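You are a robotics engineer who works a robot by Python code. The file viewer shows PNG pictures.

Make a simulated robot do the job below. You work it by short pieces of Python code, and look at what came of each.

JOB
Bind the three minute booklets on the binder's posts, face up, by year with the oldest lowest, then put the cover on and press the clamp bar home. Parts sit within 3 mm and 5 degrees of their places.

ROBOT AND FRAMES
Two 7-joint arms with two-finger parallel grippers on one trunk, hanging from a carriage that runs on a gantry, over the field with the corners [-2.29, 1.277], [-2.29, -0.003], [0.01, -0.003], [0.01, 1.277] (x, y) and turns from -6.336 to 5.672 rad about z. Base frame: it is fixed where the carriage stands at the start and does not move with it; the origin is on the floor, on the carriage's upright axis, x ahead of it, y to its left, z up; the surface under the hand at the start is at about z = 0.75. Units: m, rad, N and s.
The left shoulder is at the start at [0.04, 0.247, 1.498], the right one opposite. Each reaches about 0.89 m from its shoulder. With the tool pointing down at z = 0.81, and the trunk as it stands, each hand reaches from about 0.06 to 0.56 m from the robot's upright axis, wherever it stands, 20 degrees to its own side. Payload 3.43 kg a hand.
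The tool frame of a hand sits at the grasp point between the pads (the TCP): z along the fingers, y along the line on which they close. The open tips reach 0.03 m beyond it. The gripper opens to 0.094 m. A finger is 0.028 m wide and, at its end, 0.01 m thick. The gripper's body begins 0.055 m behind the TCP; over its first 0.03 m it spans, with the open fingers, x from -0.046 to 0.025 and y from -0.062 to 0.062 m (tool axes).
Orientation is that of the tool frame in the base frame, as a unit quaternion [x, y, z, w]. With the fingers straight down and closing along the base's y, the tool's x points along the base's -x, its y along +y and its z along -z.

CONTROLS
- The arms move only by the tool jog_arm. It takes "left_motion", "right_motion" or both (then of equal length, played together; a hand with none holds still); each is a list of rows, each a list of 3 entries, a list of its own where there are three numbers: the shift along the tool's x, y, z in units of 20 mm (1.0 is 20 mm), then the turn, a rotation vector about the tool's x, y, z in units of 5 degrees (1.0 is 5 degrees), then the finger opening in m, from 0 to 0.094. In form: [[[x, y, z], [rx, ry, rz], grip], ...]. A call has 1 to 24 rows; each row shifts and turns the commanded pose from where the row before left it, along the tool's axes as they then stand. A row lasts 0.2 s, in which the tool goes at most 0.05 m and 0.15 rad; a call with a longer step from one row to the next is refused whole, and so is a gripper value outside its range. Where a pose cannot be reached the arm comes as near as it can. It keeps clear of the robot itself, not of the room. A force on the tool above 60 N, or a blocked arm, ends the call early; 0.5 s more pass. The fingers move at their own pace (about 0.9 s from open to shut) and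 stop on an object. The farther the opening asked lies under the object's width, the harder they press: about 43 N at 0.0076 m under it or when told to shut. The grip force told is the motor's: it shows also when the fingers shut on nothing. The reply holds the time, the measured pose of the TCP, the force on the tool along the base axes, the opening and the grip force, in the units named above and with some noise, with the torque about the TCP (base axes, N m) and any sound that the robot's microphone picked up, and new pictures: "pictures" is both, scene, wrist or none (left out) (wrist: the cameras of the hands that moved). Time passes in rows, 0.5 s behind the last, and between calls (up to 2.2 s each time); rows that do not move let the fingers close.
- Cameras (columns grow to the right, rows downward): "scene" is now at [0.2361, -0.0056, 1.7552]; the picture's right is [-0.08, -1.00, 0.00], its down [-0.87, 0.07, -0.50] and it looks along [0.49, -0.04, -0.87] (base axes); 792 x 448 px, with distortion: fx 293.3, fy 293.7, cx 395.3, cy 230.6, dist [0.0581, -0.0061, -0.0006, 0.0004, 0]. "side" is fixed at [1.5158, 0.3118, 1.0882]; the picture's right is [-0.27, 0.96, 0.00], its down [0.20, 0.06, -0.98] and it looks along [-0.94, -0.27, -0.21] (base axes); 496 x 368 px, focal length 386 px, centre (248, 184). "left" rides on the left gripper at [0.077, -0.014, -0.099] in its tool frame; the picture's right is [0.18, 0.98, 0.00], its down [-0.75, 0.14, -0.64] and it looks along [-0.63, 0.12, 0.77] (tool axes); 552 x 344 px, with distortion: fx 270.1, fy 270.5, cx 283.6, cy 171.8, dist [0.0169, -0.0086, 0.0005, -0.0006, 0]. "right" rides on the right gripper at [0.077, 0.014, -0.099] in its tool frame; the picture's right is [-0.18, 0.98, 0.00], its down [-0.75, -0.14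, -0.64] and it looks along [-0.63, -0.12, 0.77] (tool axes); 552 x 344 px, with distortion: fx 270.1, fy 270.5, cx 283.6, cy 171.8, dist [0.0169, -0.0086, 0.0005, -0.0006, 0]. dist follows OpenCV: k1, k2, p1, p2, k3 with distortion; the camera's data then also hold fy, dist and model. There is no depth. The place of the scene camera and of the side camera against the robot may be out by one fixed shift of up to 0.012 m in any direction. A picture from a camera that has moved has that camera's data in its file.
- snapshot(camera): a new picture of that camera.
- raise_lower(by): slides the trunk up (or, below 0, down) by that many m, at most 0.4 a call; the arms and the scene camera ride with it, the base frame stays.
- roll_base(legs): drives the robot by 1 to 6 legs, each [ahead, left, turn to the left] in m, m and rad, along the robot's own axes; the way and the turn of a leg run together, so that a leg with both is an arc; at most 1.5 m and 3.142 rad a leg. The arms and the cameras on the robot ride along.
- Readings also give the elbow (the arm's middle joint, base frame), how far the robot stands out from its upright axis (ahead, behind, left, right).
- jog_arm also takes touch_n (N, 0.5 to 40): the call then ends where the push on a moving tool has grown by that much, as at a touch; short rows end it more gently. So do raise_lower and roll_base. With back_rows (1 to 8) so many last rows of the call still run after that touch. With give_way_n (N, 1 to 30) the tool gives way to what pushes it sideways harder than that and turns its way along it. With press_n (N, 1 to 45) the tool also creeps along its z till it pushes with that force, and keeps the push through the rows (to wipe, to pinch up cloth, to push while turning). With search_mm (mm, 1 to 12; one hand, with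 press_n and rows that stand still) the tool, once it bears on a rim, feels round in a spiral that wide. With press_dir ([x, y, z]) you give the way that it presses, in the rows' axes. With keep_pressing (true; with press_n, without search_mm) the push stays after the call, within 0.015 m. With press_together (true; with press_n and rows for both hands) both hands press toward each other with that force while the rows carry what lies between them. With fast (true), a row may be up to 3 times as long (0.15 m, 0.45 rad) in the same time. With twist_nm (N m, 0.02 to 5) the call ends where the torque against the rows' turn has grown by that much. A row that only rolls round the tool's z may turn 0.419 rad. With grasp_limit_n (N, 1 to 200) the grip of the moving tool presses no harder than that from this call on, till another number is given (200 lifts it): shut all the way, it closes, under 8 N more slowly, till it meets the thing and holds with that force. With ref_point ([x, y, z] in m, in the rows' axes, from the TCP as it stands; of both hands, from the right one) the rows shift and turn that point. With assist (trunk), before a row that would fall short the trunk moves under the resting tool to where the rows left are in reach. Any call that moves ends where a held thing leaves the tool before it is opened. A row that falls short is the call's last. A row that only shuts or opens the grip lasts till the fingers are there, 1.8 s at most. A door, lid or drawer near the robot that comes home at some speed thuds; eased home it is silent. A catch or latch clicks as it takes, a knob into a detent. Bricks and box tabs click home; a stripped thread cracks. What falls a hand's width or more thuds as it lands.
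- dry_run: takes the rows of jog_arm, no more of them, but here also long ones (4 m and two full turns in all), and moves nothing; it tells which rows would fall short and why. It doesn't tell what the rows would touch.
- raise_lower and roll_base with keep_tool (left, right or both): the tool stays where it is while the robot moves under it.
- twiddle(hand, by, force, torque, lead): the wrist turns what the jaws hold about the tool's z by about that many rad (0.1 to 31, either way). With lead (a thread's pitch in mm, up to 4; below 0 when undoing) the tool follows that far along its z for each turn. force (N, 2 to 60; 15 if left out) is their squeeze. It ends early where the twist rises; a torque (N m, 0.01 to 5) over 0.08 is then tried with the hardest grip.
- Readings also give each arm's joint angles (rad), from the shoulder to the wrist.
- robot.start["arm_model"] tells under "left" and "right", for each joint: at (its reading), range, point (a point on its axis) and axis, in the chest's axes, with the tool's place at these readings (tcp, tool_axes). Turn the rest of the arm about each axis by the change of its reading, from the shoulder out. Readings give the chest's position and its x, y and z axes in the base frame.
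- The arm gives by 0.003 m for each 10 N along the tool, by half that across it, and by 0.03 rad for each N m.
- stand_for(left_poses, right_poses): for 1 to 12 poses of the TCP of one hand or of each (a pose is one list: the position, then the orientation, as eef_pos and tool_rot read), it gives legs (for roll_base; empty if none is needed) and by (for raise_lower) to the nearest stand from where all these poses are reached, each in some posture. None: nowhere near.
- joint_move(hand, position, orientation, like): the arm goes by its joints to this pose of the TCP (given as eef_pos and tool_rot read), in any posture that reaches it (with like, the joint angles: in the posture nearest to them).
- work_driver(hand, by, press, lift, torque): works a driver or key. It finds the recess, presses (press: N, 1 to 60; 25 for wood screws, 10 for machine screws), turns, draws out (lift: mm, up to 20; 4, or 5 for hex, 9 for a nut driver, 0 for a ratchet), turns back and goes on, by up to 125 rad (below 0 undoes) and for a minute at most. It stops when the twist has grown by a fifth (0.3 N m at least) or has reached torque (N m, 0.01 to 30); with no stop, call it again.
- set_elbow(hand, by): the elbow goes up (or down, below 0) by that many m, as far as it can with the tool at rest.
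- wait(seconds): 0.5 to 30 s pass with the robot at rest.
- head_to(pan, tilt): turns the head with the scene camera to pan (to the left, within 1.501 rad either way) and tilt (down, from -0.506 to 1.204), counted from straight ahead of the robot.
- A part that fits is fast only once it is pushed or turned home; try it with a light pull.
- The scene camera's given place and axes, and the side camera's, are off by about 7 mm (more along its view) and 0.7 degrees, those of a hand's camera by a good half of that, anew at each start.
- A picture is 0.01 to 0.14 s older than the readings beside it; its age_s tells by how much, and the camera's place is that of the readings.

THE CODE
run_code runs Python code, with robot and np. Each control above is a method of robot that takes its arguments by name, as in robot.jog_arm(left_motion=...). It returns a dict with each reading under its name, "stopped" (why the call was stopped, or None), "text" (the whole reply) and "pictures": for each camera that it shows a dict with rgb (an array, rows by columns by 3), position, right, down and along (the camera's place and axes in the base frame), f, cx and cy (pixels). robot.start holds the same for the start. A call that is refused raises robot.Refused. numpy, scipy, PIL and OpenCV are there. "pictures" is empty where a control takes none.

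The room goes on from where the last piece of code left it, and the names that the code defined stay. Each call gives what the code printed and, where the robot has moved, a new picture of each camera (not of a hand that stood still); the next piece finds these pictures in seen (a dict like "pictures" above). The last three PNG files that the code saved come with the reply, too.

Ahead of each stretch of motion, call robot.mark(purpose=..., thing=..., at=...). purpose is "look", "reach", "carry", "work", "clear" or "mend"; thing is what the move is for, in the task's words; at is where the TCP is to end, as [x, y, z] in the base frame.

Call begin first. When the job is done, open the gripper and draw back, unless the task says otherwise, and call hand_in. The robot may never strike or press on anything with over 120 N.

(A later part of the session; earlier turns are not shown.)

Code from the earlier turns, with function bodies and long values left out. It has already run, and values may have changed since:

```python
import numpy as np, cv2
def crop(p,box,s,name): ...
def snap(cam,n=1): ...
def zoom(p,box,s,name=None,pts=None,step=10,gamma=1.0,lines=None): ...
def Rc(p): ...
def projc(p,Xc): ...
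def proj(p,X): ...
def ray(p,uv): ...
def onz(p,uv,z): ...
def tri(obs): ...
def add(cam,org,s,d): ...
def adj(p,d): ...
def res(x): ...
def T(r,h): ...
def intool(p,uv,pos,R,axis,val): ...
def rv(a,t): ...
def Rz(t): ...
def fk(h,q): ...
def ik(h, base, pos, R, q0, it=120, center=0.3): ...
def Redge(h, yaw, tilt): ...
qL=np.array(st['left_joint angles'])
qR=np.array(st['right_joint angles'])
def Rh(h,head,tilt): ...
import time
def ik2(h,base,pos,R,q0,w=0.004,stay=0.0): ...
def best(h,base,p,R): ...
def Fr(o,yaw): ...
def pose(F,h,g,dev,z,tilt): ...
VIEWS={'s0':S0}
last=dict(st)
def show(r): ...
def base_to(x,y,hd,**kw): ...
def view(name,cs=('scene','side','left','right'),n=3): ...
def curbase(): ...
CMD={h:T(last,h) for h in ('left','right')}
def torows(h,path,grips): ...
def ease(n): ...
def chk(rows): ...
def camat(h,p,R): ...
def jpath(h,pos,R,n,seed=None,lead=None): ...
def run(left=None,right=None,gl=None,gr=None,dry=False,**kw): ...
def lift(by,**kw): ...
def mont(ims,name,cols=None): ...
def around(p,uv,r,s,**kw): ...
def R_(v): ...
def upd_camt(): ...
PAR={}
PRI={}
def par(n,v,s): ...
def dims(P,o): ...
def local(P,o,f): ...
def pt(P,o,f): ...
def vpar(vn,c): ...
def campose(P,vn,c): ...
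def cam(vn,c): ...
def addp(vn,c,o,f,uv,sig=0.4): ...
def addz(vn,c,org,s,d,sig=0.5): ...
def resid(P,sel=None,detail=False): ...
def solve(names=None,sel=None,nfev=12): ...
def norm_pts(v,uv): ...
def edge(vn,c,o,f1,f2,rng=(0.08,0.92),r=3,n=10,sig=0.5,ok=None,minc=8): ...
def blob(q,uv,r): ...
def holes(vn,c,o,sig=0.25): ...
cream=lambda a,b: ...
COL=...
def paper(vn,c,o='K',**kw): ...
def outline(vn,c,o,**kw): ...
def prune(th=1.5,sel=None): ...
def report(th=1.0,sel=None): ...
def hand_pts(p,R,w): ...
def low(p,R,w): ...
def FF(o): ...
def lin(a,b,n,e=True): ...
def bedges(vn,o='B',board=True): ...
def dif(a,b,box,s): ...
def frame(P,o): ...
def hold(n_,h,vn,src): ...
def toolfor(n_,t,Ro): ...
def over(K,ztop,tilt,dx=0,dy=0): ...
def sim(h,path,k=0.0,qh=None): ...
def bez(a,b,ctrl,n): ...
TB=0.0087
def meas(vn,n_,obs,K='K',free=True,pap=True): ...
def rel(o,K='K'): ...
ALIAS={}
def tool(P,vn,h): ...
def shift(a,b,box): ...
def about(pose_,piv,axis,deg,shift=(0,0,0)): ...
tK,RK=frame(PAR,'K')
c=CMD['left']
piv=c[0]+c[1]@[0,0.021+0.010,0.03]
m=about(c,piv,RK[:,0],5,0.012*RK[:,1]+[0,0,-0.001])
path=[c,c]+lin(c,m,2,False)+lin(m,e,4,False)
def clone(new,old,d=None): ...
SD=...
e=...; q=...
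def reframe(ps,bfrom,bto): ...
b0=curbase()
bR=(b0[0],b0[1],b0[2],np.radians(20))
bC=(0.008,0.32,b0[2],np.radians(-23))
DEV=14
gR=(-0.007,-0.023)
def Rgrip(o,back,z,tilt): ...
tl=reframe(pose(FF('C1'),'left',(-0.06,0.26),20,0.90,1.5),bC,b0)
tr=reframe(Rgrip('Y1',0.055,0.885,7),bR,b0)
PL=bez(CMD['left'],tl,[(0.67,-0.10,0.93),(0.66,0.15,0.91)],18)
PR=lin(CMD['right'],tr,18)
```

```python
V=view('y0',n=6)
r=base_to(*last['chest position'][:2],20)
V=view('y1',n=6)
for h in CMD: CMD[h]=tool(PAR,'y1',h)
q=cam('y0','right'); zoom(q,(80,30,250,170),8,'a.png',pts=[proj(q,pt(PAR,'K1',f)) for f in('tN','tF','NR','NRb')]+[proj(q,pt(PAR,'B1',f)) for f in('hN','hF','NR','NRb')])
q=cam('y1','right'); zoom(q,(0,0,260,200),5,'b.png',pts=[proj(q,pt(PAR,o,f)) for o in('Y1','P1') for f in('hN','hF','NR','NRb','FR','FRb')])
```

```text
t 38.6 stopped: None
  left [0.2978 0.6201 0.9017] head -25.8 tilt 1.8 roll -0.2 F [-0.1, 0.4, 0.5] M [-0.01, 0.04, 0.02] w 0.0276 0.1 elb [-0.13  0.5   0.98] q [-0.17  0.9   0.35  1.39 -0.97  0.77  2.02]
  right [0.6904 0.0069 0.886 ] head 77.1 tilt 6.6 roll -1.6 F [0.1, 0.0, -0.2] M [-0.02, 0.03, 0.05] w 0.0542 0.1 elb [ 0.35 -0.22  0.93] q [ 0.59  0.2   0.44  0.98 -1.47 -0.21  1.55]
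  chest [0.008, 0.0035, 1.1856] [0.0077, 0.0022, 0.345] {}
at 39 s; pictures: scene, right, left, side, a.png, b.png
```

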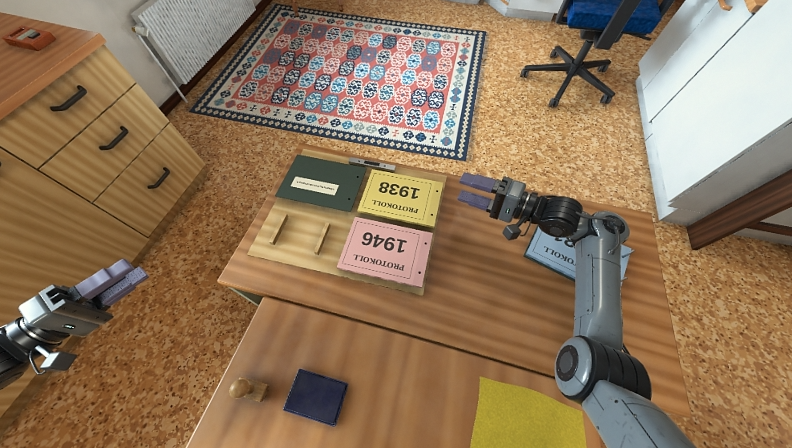

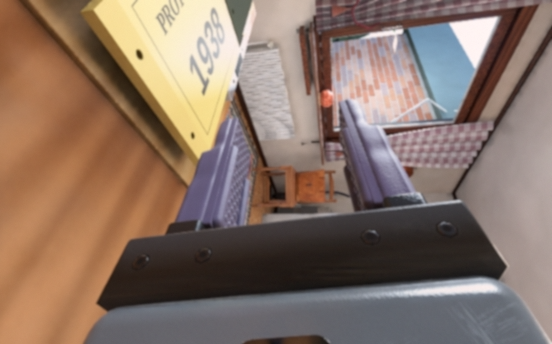

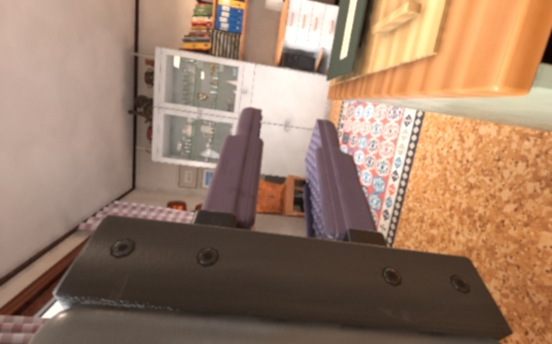

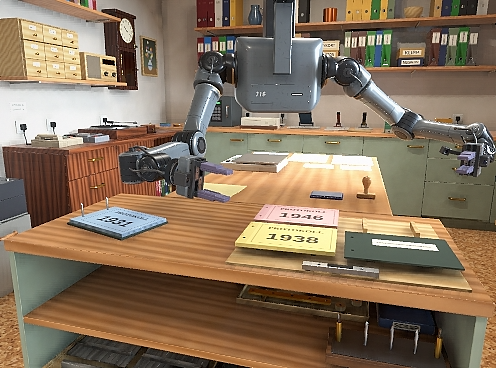

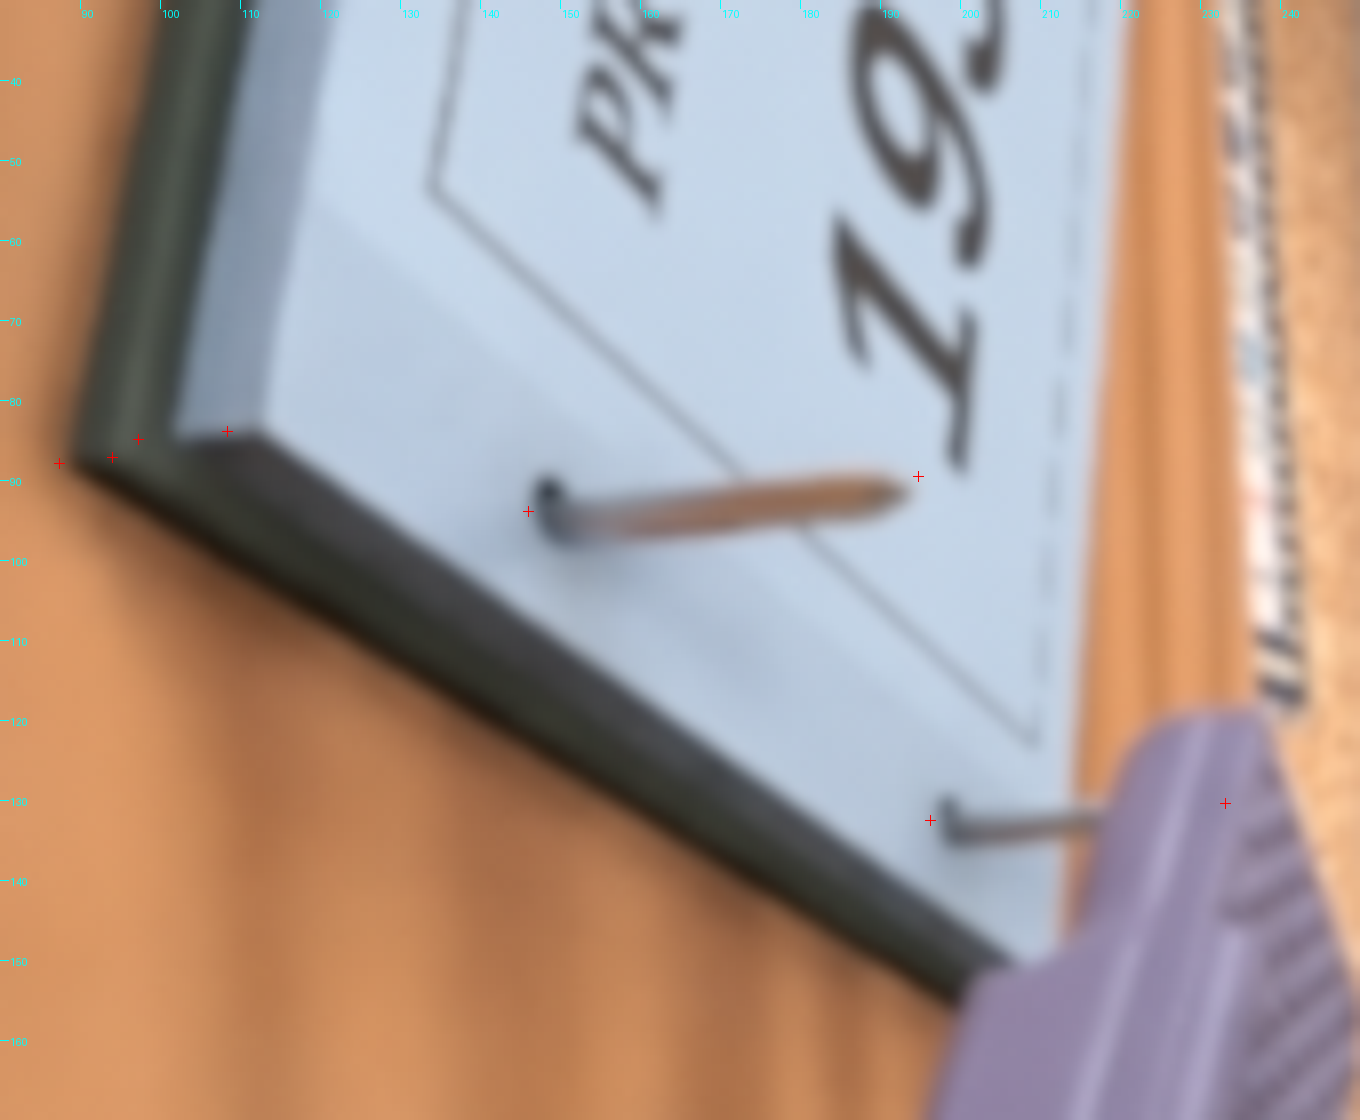

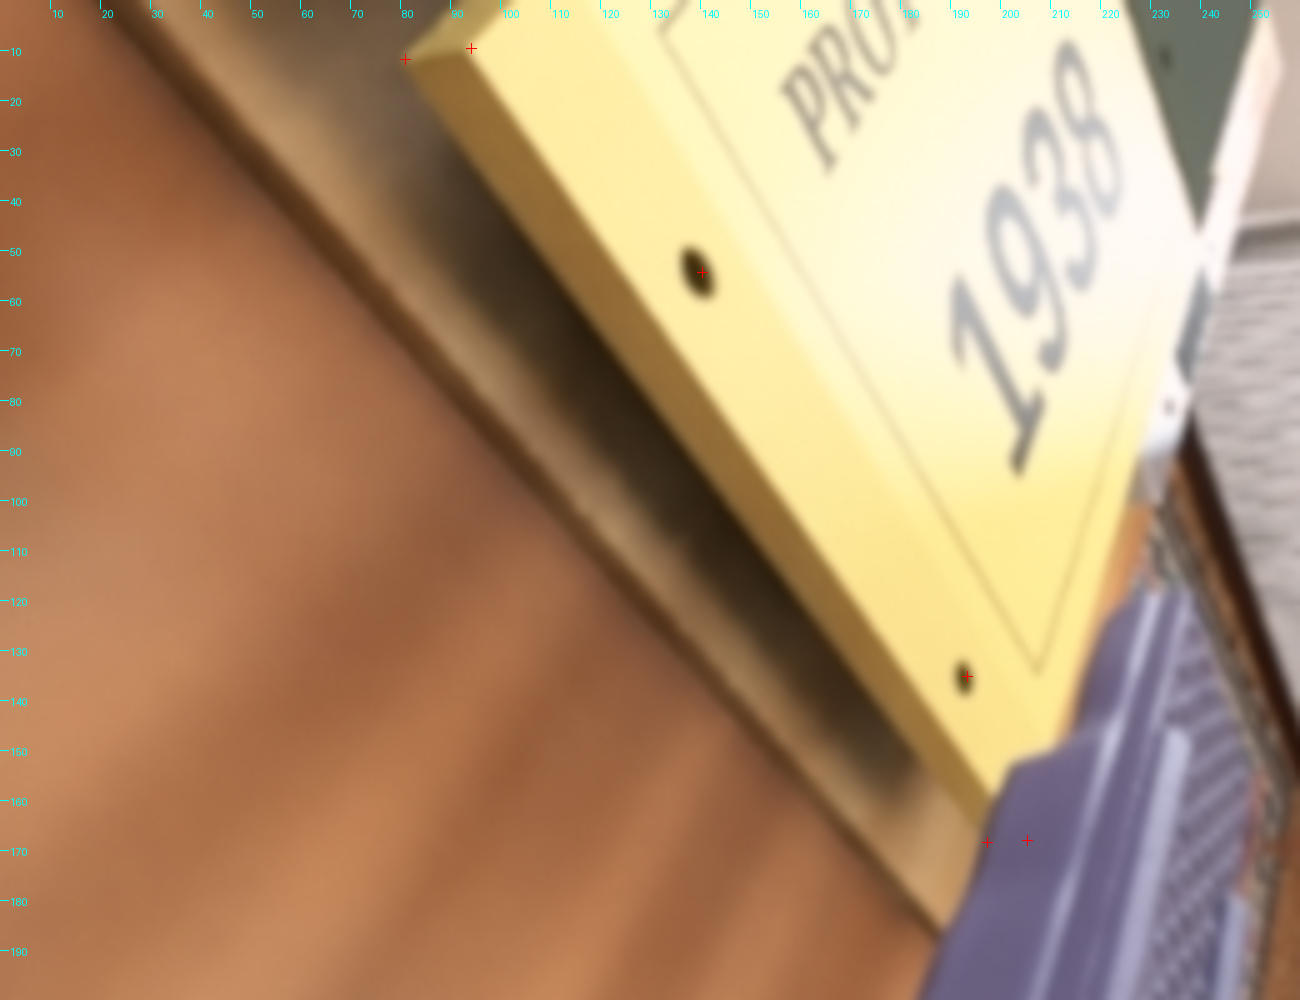

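```python
addz('y0','right',(80,30),8,{'K1.tN':(912,491),'B1.NR':(262,428),'B1.NRb':(170,440),'B1.hN':(556,512),'B1.hF':(952,821),'K1.NRb':(68,463)},0.5)
addz('y1','right',(0,0),5,{'Y1.NR':(467,48),'Y1.NRb':(403,60)},0.5); holes('y1','right','Y1')
def redges(vn,o,r=3,rg=(0.03,0.7)):
    return edge(vn,'right',o,'NR','FR',rng=rg,r=r,n=8,minc=3)+edge(vn,'right',o,'NRb','FRb',rng=rg,r=r,n=8,minc=3)
redges('y1','Y1',2.5)
for vn in('y0','y1'):
    for o in('Y1','P1'): holes(vn,'scene',o); outline(vn,'scene',o,r=2,n=8)
holes('y0','left','Y1'); outline('y0','left','Y1'); holes('y0','left','C1'); outline('y0','scene','B1',r=2,n=8)
clone('D1','D',[0.0003,-0.0008])
t0=time.time(); SD=solve(nfev=15); print(time.time()-t0); report(1.0,['y0','y1','h5'])
for n_ in ('Y1','P1','K1','B1','bk','zb','zk','hp','mright'): print(n_,PAR[n_],SD[n_])
CMD['right']=tool(PAR,'y1','right')
WR=0.0542; ZG=0.7968
pre=Rgrip('Y1',0.04,ZG,7); g=Rgrip('Y1',0,ZG,7); print(low(*g,WR),'pad tip',g[0]+g[1]@[0,-WR/2,0.03],'pad at edge',g[0]+g[1]@[0,-WR/2,0.011],pt(PAR,'D','NR'),pt(PAR,'D','FR'))
path=bez(CMD['right'],pre,[pre[0]-0.02*pre[1][:,2]+[0,0,0.01]],7)
if run(right=path,dry=True):
    r=run(right=path)
    V=view('y2',('right','side'),6)
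    pts=redges('y2','Y1',3,(0.03,0.3)); solve(['v:y2:right'],['y2']); p,R=tool(PAR,'y2','right'); print(p,p-pre[0],low(p,R,WR),p+R@[0,-WR/2,0.03])
    q=cam('y2','right'); zoom(q,(140,0,340,220),6,'a.png',pts=pts+[proj(q,pt(PAR,'Y1',f)) for f in('hN','hF','NR','NRb','FR','FRb')]+[proj(q,pt(PAR,'D','FR'))])
```

```text
rms 0.4580828940238224 1894
32.6859073638916
('h5', 'left') 3 {}
('h5', 'right') 5 {}
('h5', 'scene') 10 {}
('y0', 'left') 3 {('Y1', 'FL', 'FR'): [0.2, 0.3, -0.3, -0.1, -0.0, 0.4, -1.6, -0.5, -0.1]}
('y0', 'right') 6 {}
('y0', 'scene') 11 {}
('y1', 'right') 6 {}
('y1', 'scene') 10 {}
Y1 [0.7081 0.089  0.0246] [0.0007 0.0004 0.0022]
P1 [0.5399 0.0849 0.0243] [0.0007 0.0004 0.0022]
K1 [ 0.641  -0.3767 -0.2975] [0.0007 0.0005 0.0055]
B1 [ 0.6409 -0.3757  0.7639  0.0043  0.0077 -0.2961] [0.0007 0.0004 0.0006 0.0031 0.0037 0.002 ]
bk [0.0741 0.0124 0.1979 0.0086] [0.0001 0.0001 0.0002 0.0001]
zb [0.7716] [0.0003]
zk [0.7556] [0.0004]
hp [0.0474] [0.0005]
mright [-0.0047  0.0006 -0.006  -0.0042  0.0035 -0.0058] [0.0002 0.0004 0.0006 0.0011 0.0011 0.0009]
{'body': [0.6655, 0.0122, 0.7559], 'thick': [0.6862, 0.0641, 0.7545], 'tip': [0.6947, 0.0934, 0.756]} pad tip [0.7083 0.0916 0.7664] pad at edge [0.7042 0.0732 0.7686] [0.4563 0.0648 0.7545] [0.8293 0.0741 0.7545]
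max step 0.018960085416602615 0.0008492946871158704
every row is in reach
t 40.4 stopped: None
  left [0.297  0.6199 0.9033] head -25.8 tilt 1.8 roll -0.2 F [-0.4, 0.7, 0.1] M [0.0, -0.02, 0.05] w 0.0276 0.0 elb [-0.13  0.5   0.98] q [-0.17  0.9   0.35  1.39 -0.97  0.77  2.02]
  right [0.6921 0.0288 0.7979] head 77.1 tilt 6.6 roll -1.6 F [-0.1, 0.6, -0.6] M [0.0, 0.0, -0.02] w 0.0542 0.1 elb [ 0.37 -0.24  0.95] q [ 0.65  0.33 -0.02  0.62 -1.23  0.24  1.38]
  chest [0.0078, 0.0039, 1.1857] [0.0077, 0.0023, 0.347] {"right joints allow a turn about the tool's z of": [1.92, -6.283]}
  err right [-0.0009  0.002   0.0011] [ 0.0039  0.0015 -0.0046]
rms 0.41036160625889495 22
[0.6921 0.0288 0.7965] [-0.0009  0.0021 -0.0003] {'body': [0.6556, -0.0245, 0.7555], 'thick': [0.6766, 0.0273, 0.7543], 'tip': [0.6852, 0.0565, 0.7558]} [0.6988 0.0547 0.7662]
at 40 s; pictures: scene, right, side, a.png
```

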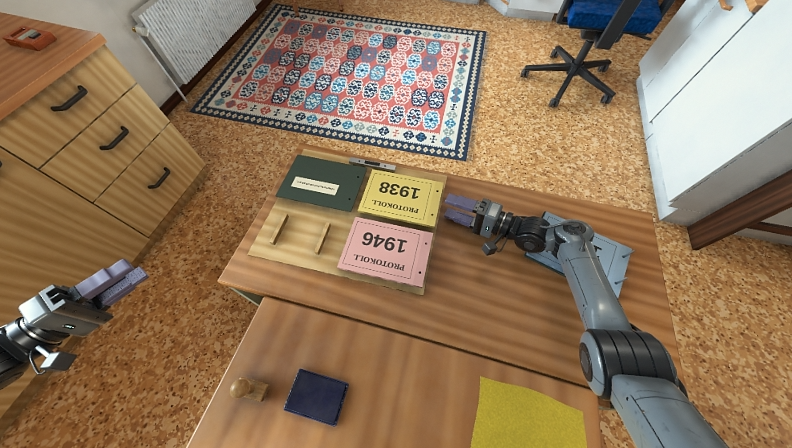

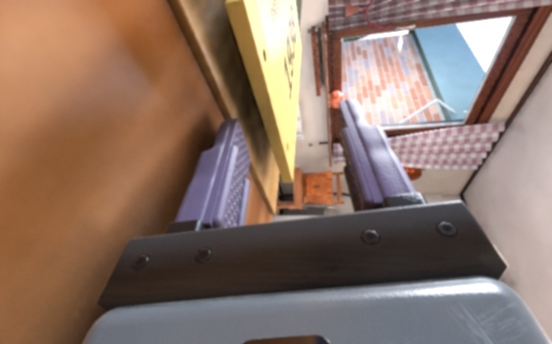

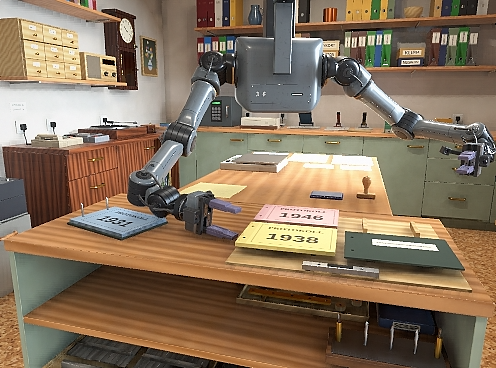

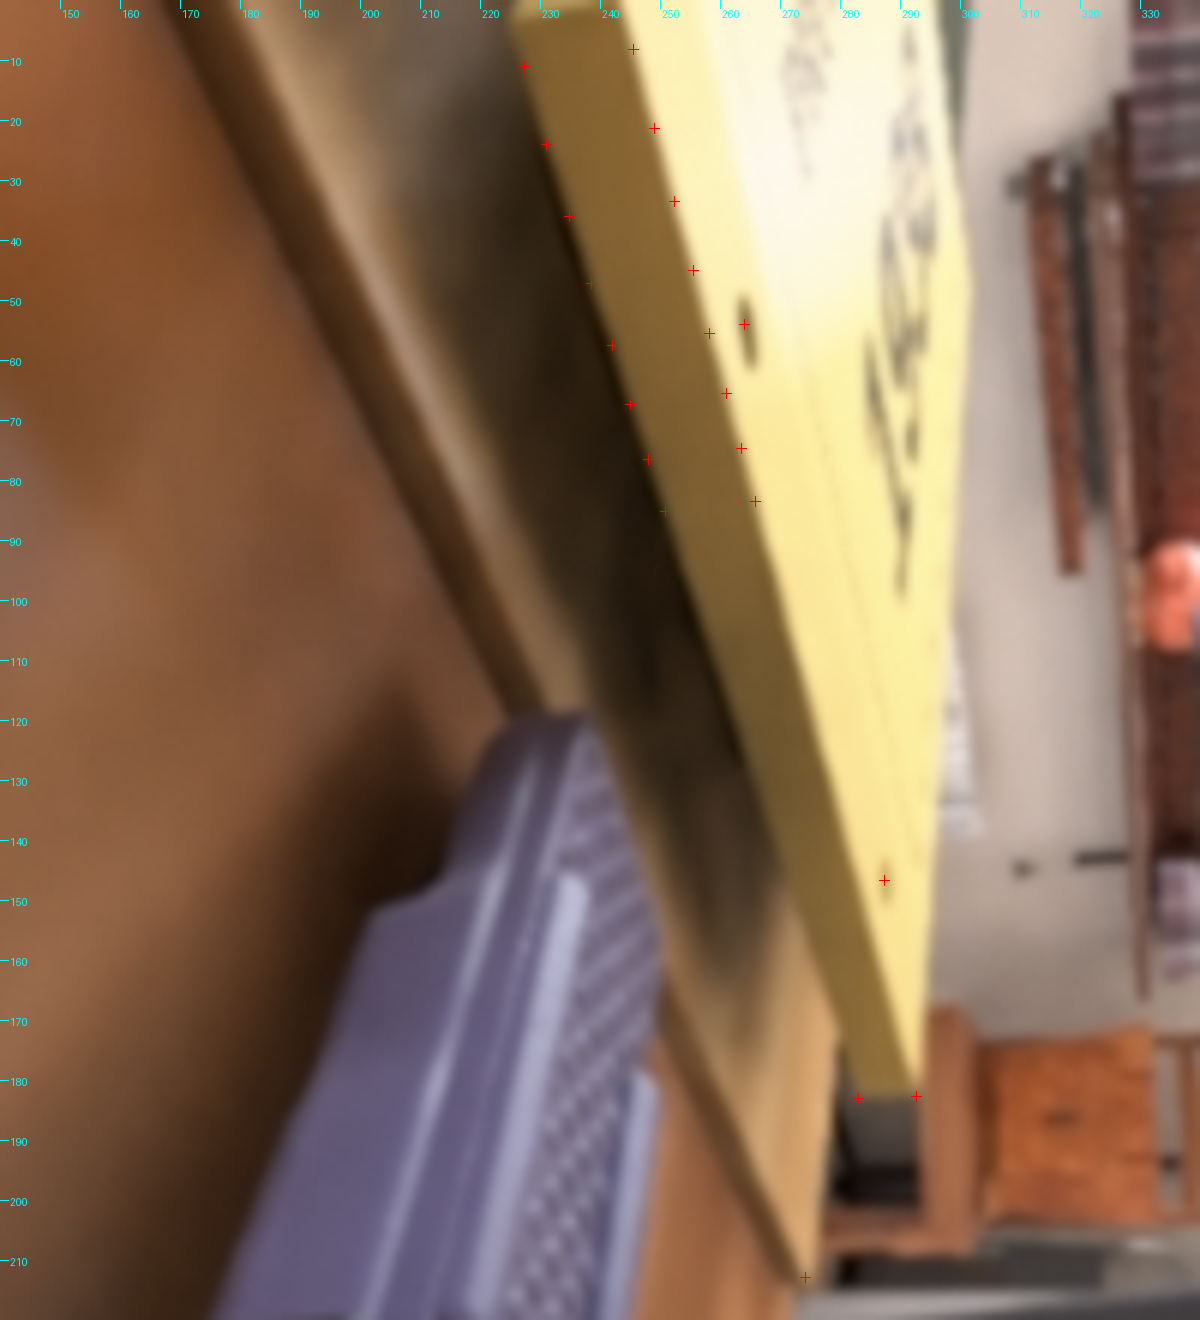

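```python
addz('y2','right',(140,0),6,{'Y1.hN':(748,333),'Y1.hF':(885,880),'Y1.FR':(918,1094),'Y1.FRb':(858,1097)},0.5); solve(['v:y2:right'],['y2'])
p,R=tool(PAR,'y2','right'); CMD['right']=(p,R)
g=Rgrip('Y1',-0.0042,ZG+0.0013,7); print(low(g[0],R,WR),g[0]+R@[0,-WR/2,0.011])
r=run(right=lin((p,R),(g[0],R),5),touch_n=4)
V=view('y3',('right',),4)
if r['stopped'] is None:
    r=run(right=[CMD['right']],gr=0.0)
    V=view('y4',('right','scene','side'),4)
mont([zoom(VIEWS['y3']['right'],(140,0,400,240),3),zoom(V['right'],(140,0,400,240),3)],'a.png')
zoom(snap('side'),(150,170,370,280),6,'b.png')
```

```text
rms 0.5917770435824516 30
{'body': [0.6661, 0.0166, 0.7571], 'thick': [0.6871, 0.0684, 0.7558], 'tip': [0.6957, 0.0976, 0.7574]} [0.7051 0.0773 0.7699]
t 42.7 stopped: None
  left [0.2969 0.6198 0.9032] head -25.8 tilt 1.8 roll -0.2 F [-0.2, 0.6, 0.7] M [0.01, 0.0, 0.01] w 0.0276 0.0 elb [-0.13  0.5   0.98] q [-0.17  0.9   0.35  1.39 -0.97  0.77  2.02]
  right [0.703  0.0696 0.799 ] head 77.1 tilt 6.6 roll -1.6 F [-0.4, -0.7, 0.3] M [0.01, 0.01, -0.01] w 0.0542 0.0 elb [ 0.39 -0.21  0.97] q [ 0.76  0.27 -0.12  0.47 -1.17  0.28  1.35]
  chest [0.0077, 0.0038, 1.1857] [0.0077, 0.0023, 0.347] {"right joints allow a turn about the tool's z of": [1.92, -6.283]}
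  err right [ 0.0004 -0.0003  0.0009] [ 0.001  -0.0005  0.0013]
t 43.8 stopped: None
  left [0.2968 0.6198 0.9032] head -25.8 tilt 1.8 roll -0.2 F [-0.6, 0.4, 0.0] M [0.0, 0.01, -0.03] w 0.0276 0.1 elb [-0.13  0.5   0.98] q [-0.17  0.9   0.35  1.39 -0.97  0.77  2.02]
  right [0.7028 0.0693 0.7985] head 77.1 tilt 6.6 roll -1.6 F [-0.2, -0.9, -0.8] M [0.0, -0.02, 0.02] w 0.0087 43.0 elb [ 0.39 -0.21  0.97] q [ 0.76  0.27 -0.12  0.47 -1.17  0.28  1.35]
  chest [0.0077, 0.0038, 1.1857] [0.0077, 0.0023, 0.347] {'left_mean force': [0.11, 0.06, 0.15], 'right_mean force': [-0.04, 0.0, -0.48], "right joints allow a turn about the tool's z of": [1.92, -6.283]}
  err right [ 0.0002 -0.0006  0.0004] [ 0.001  -0.0005  0.0013]
at 44 s; pictures: scene, right, side, a.png, b.png
```

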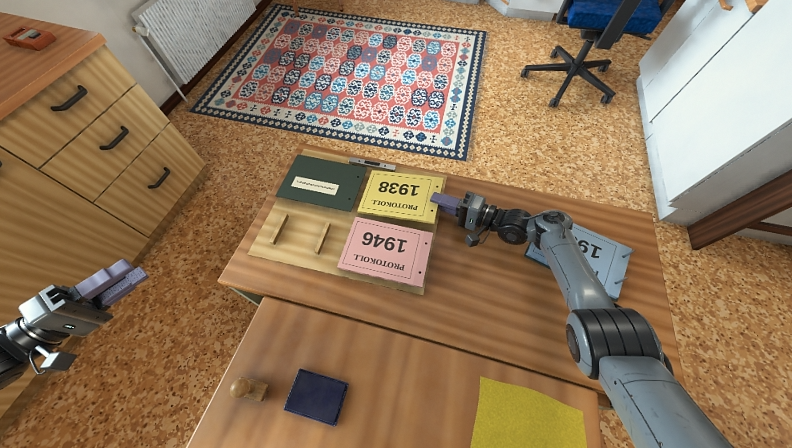

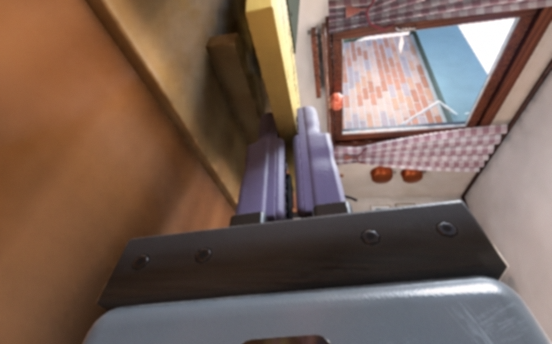

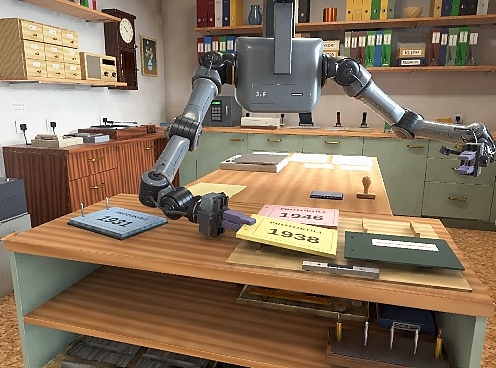

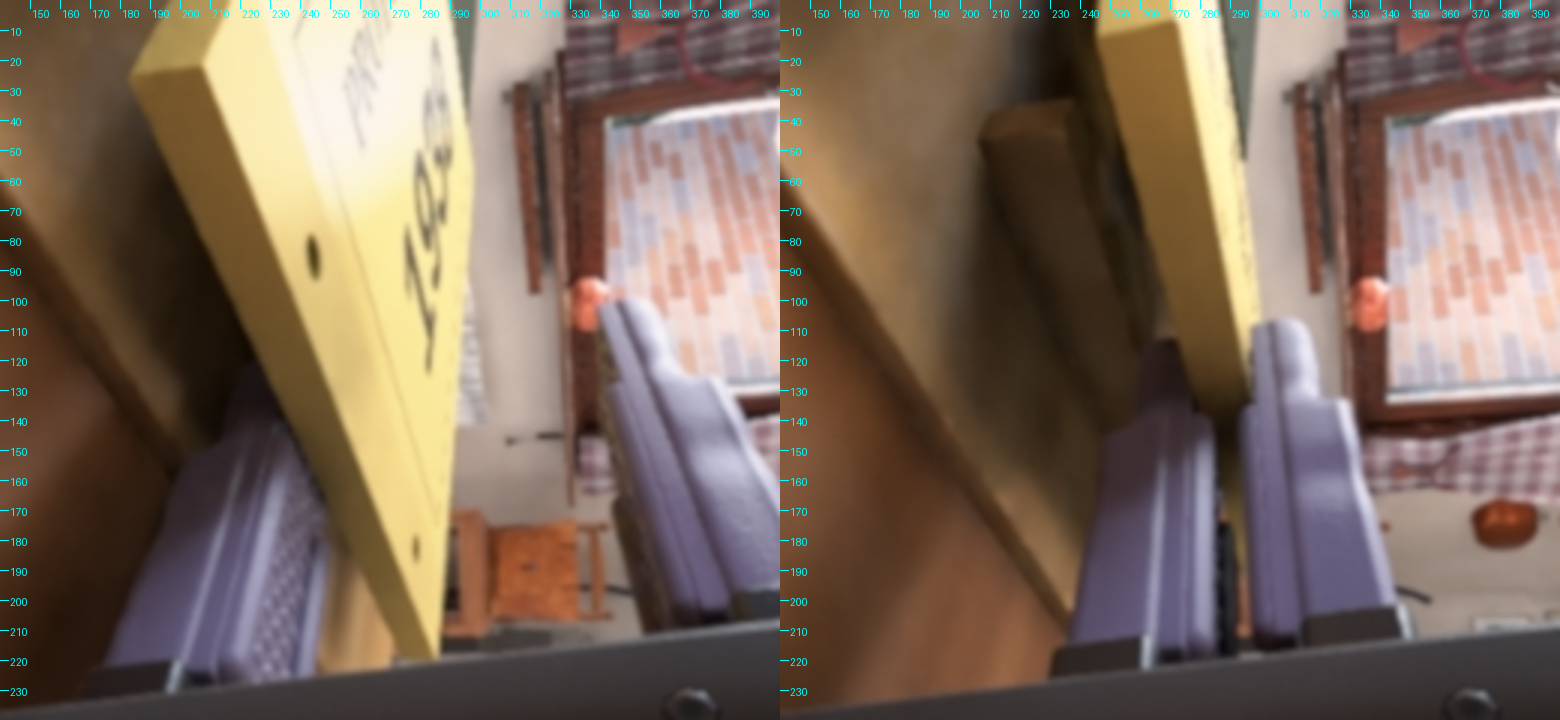

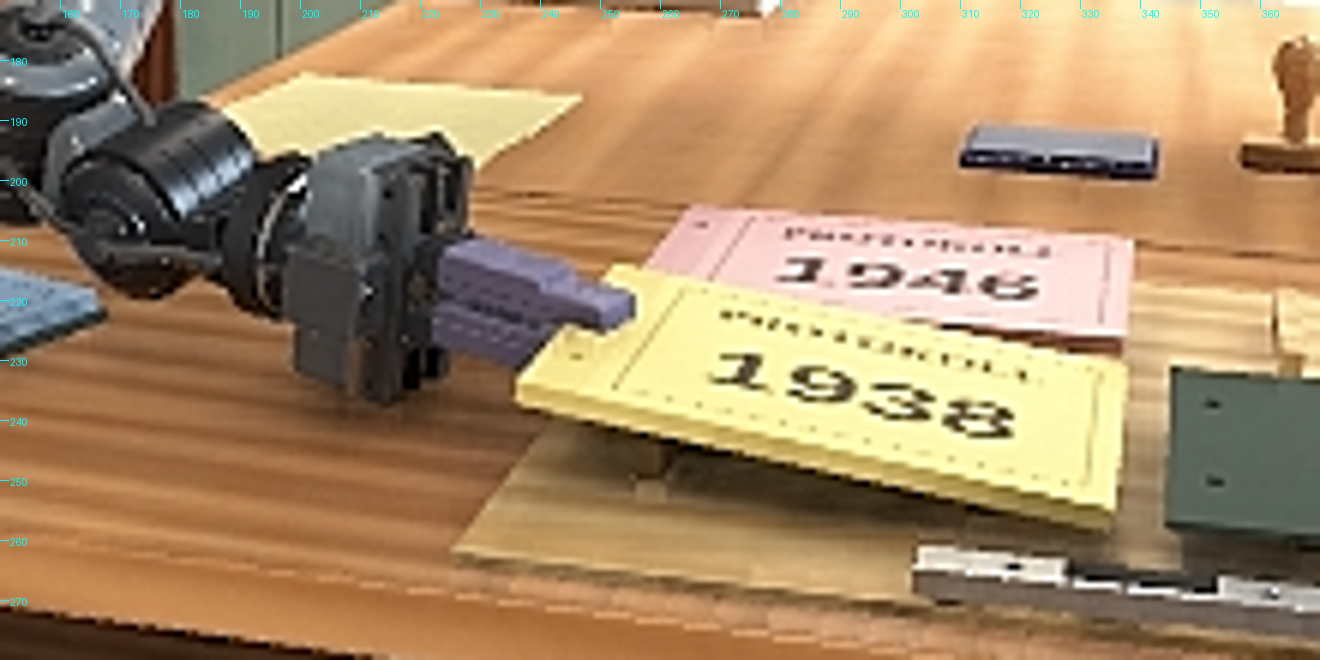

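```python
addz('y3','right',(140,0),3,{'Y1.hN':(313,257),'Y1.hF':(416,549),'Y1.NR':(203,65),'Y1.NRb':(131,75)},0.6); solve(['v:y3:right'],['y3']); report(0.5,['y3'])
hold('Y','right','y3','Y1')
addz('y4','right',(140-260,0),3,{'Y@y4.NR':(1175,22),'Y@y4.NRb':(1098,34)},0.6); holes('y4','scene','Y@y4')
addz('y4','side',(150,170),6,{'Y@y4.FR':(517,378),'Y@y4.FRb':(517,402),'Y@y4.FL':(1117,508),'Y@y4.FLb':(1116,532),'Y@y4.NL':(1128,364),'Y@y4.NR':(611,264)},0.7)
solve(['Y@','v:y4:right','v:y4:scene'],['y4']); redges('y4','Y@y4',3,(0.02,0.25)); outline('y4','scene','Y@y4',r=2,n=8); SD=solve(['Y@','v:y4:right','v:y4:scene'],['y4']); report(0.8,['y4']); print(PAR['Y@'],PRI['Y@'][0],SD['Y@'])
ZT=PAR['zk'][0]+PAR['hp'][0]
def clear_posts(path,K,n_=None):
    m=[]
    for p,R in path:
        d=[]
        for f in('tN','tF'):
            x=R.T@(pt(PAR,K,f)-p); lo=np.array([-0.046,-0.047,-0.24]);hi=np.array([0.025,0.047,-0.055])
            d.append(np.linalg.norm(np.maximum(0,np.maximum(lo-x,x-hi))))
            lo=np.array([-0.016,-0.02,-0.06]);hi=np.array([0.016,0.02,0.03]); d.append(np.linalg.norm(np.maximum(0,np.maximum(lo-x,x-hi))))
        m.append(min(d))
    return np.round(m,3)
hov=toolfor('Y',*over('K1',ZT+0.012+TB,-2.5)); print(hov[0])
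c=CMD['right']; path=bez(c,hov,[c[0]+[-0.005,-0.01,0.10],(0.68,-0.2,0.88),hov[0]+[-0.008,-0.025,0.10]],22)
print(np.array([p for p,R in path])[::2]); print(clear_posts(path,'K1')); print(sim('right',path,0.02,qR)[::3].round(2)); run(right=path,dry=True)
```

```text
rms 0.976352287615815 14
('y3', 'right') 4 {('Y1', 'hN'): [0.5, 0.0], ('Y1', 'NRb'): [-0.9, 0.1]}
rms 0.5279347673457272 38
rms 0.4830040714971218 66
('y4', 'right') 4 {('Y@y4', 'NRb'): [-0.9, 0.9], ('Y@y4', 'NRb', 'FRb'): [0.0, -0.0, 0.3, 0.3, 0.8, 0.0, -0.1, -0.0]}
('y4', 'scene') 4 {}
('y4', 'side') 6 {('Y@y4', 'NR'): [0.9, -0.5]}
[-0.0014  0.0039  0.0226  0.0016  0.001   0.0018] [-0.0018  0.0043  0.0223  0.      0.      0.    ] [0.0003 0.0002 0.0007 0.0045 0.0034 0.0047]
[ 0.6281 -0.3954  0.8208]
[[ 0.7021  0.0679  0.8079]
 [ 0.7     0.054   0.8299]
 [ 0.6961  0.0211  0.8507]
 [ 0.6894 -0.0332  0.8676]
 [ 0.6798 -0.105   0.8794]
 [ 0.6676 -0.1855  0.8859]
 [ 0.6543 -0.2631  0.8869]
 [ 0.6421 -0.3272  0.8817]
 [ 0.633  -0.3708  0.8696]
 [ 0.6283 -0.3925  0.8514]
 [ 0.6275 -0.397   0.8305]]
[0.201 0.195 0.186 0.173 0.155 0.133 0.107 0.08  0.058 0.053 0.051 0.048 0.045 0.04  0.036 0.042 0.049 0.042 0.034 0.027 0.023 0.022]
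[[ 0.38 -0.22  0.96  0.64 -0.19  0.85  0.7   0.26 -0.02  0.58 -1.18  0.18  1.38]
 [ 0.35 -0.23  0.93  0.63 -0.22  0.87  0.57  0.25  0.16  0.88 -1.23  0.04  1.51]
 [ 0.32 -0.26  0.91  0.61 -0.29  0.89  0.45  0.31  0.32  1.09 -1.33  0.01  1.62]
 [ 0.3  -0.31  0.91  0.58 -0.39  0.91  0.35  0.43  0.5   1.16 -1.47  0.08  1.67]
 [ 0.29 -0.37  0.93  0.54 -0.5   0.92  0.28  0.6   0.64  1.04 -1.6   0.2   1.61]
 [ 0.3  -0.42  0.97  0.52 -0.59  0.92  0.29  0.78  0.63  0.72 -1.69  0.31  1.41]
 [ 0.31 -0.45  1.02  0.53 -0.61  0.92  0.36  0.99  0.    0.48 -1.58  0.9   1.25]
 [ 0.31 -0.45  1.02  0.52 -0.59  0.9   0.31  1.   -0.18  0.53 -1.36  1.11  1.37]]
max step 0.04119304273368906 0.018763611767223878
every row is in reach
at 44 s; pictures: scene, side
```

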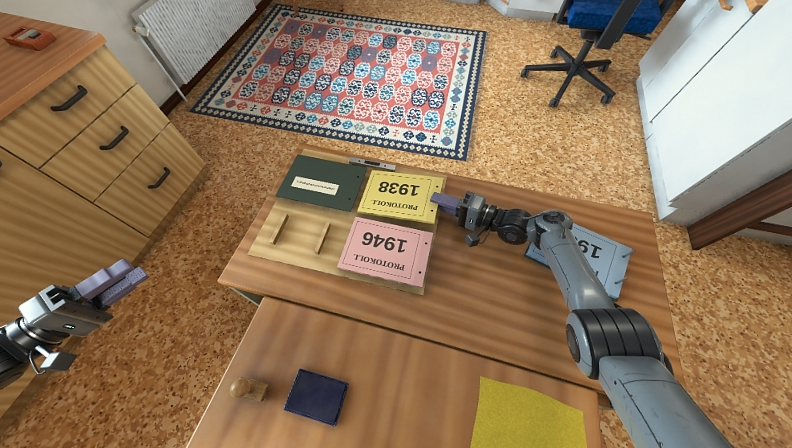

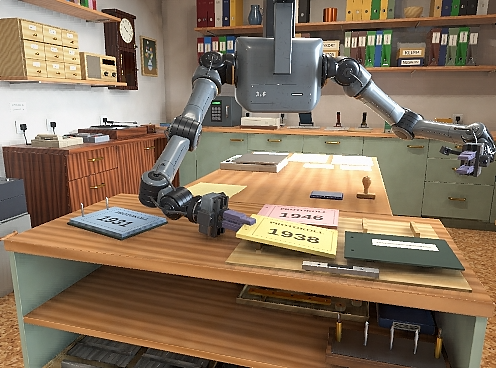

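```python
robot.mark(purpose='carry',thing='the 1938 minute booklet',at=(hov[0]-[0,0,0.025]).tolist())
r=run(right=path)
V=view('y5',('right','scene','side'),6)
def rshow(vn,n_,K,S,name='a.png'):
    q=cam(vn,'right'); o=n_+'@'+vn; t,Ro=frame(PAR,o); th=dims(PAR,o)[3]
    zoom(q,(120,0,320,220),7,name,pts=[proj(q,pt(PAR,K,f)) for f in('tN','tF')]+[proj(q,pt(PAR,S,f)) for f in('hN','hF','NR','NRb','FR')]+[proj(q,pt(PAR,o,f)) for f in('NR','NRb')],lines=[[proj(q,pt(PAR,o,f)),proj(q,pt(PAR,o,f)-th*Ro[:,2])] for f in('hN','hF')],gamma=0.7)
rshow('y5','Y','K1','B1'); zoom(V['side'],(20,160,190,250),8,'b.png',pts=[proj(cam('y5','side'),pt(PAR,'Y@y5',f)) for f in('FR','FL','NL','FLb')])
```

```text
t 48.8 stopped: None
  left [0.2967 0.6197 0.9031] head -25.8 tilt 1.8 roll -0.2 F [-0.6, -0.1, 0.3] M [0.01, 0.03, -0.01] w 0.0276 0.0 elb [-0.13  0.5   0.98] q [-0.17  0.9   0.35  1.39 -0.97  0.77  2.02]
  right [ 0.6324 -0.3974  0.8205] head 59.1 tilt 2.8 roll -0.7 F [-0.6, 0.3, -2.3] M [-0.22, 0.05, 0.0] w 0.0087 43.1 elb [ 0.28 -0.47  1.01] q [ 0.14  1.03 -0.12  0.73 -1.07  1.15  1.66]
  chest [0.0075, 0.0038, 1.1859] [0.0077, 0.0023, 0.347] {"right joints allow a turn about the tool's z of": [1.745, -6.283]}
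  err right [ 0.0043 -0.002  -0.0003] [-0.0037  0.0025  0.0069]
at 49 s; pictures: scene, right, side, a.png, b.png
```

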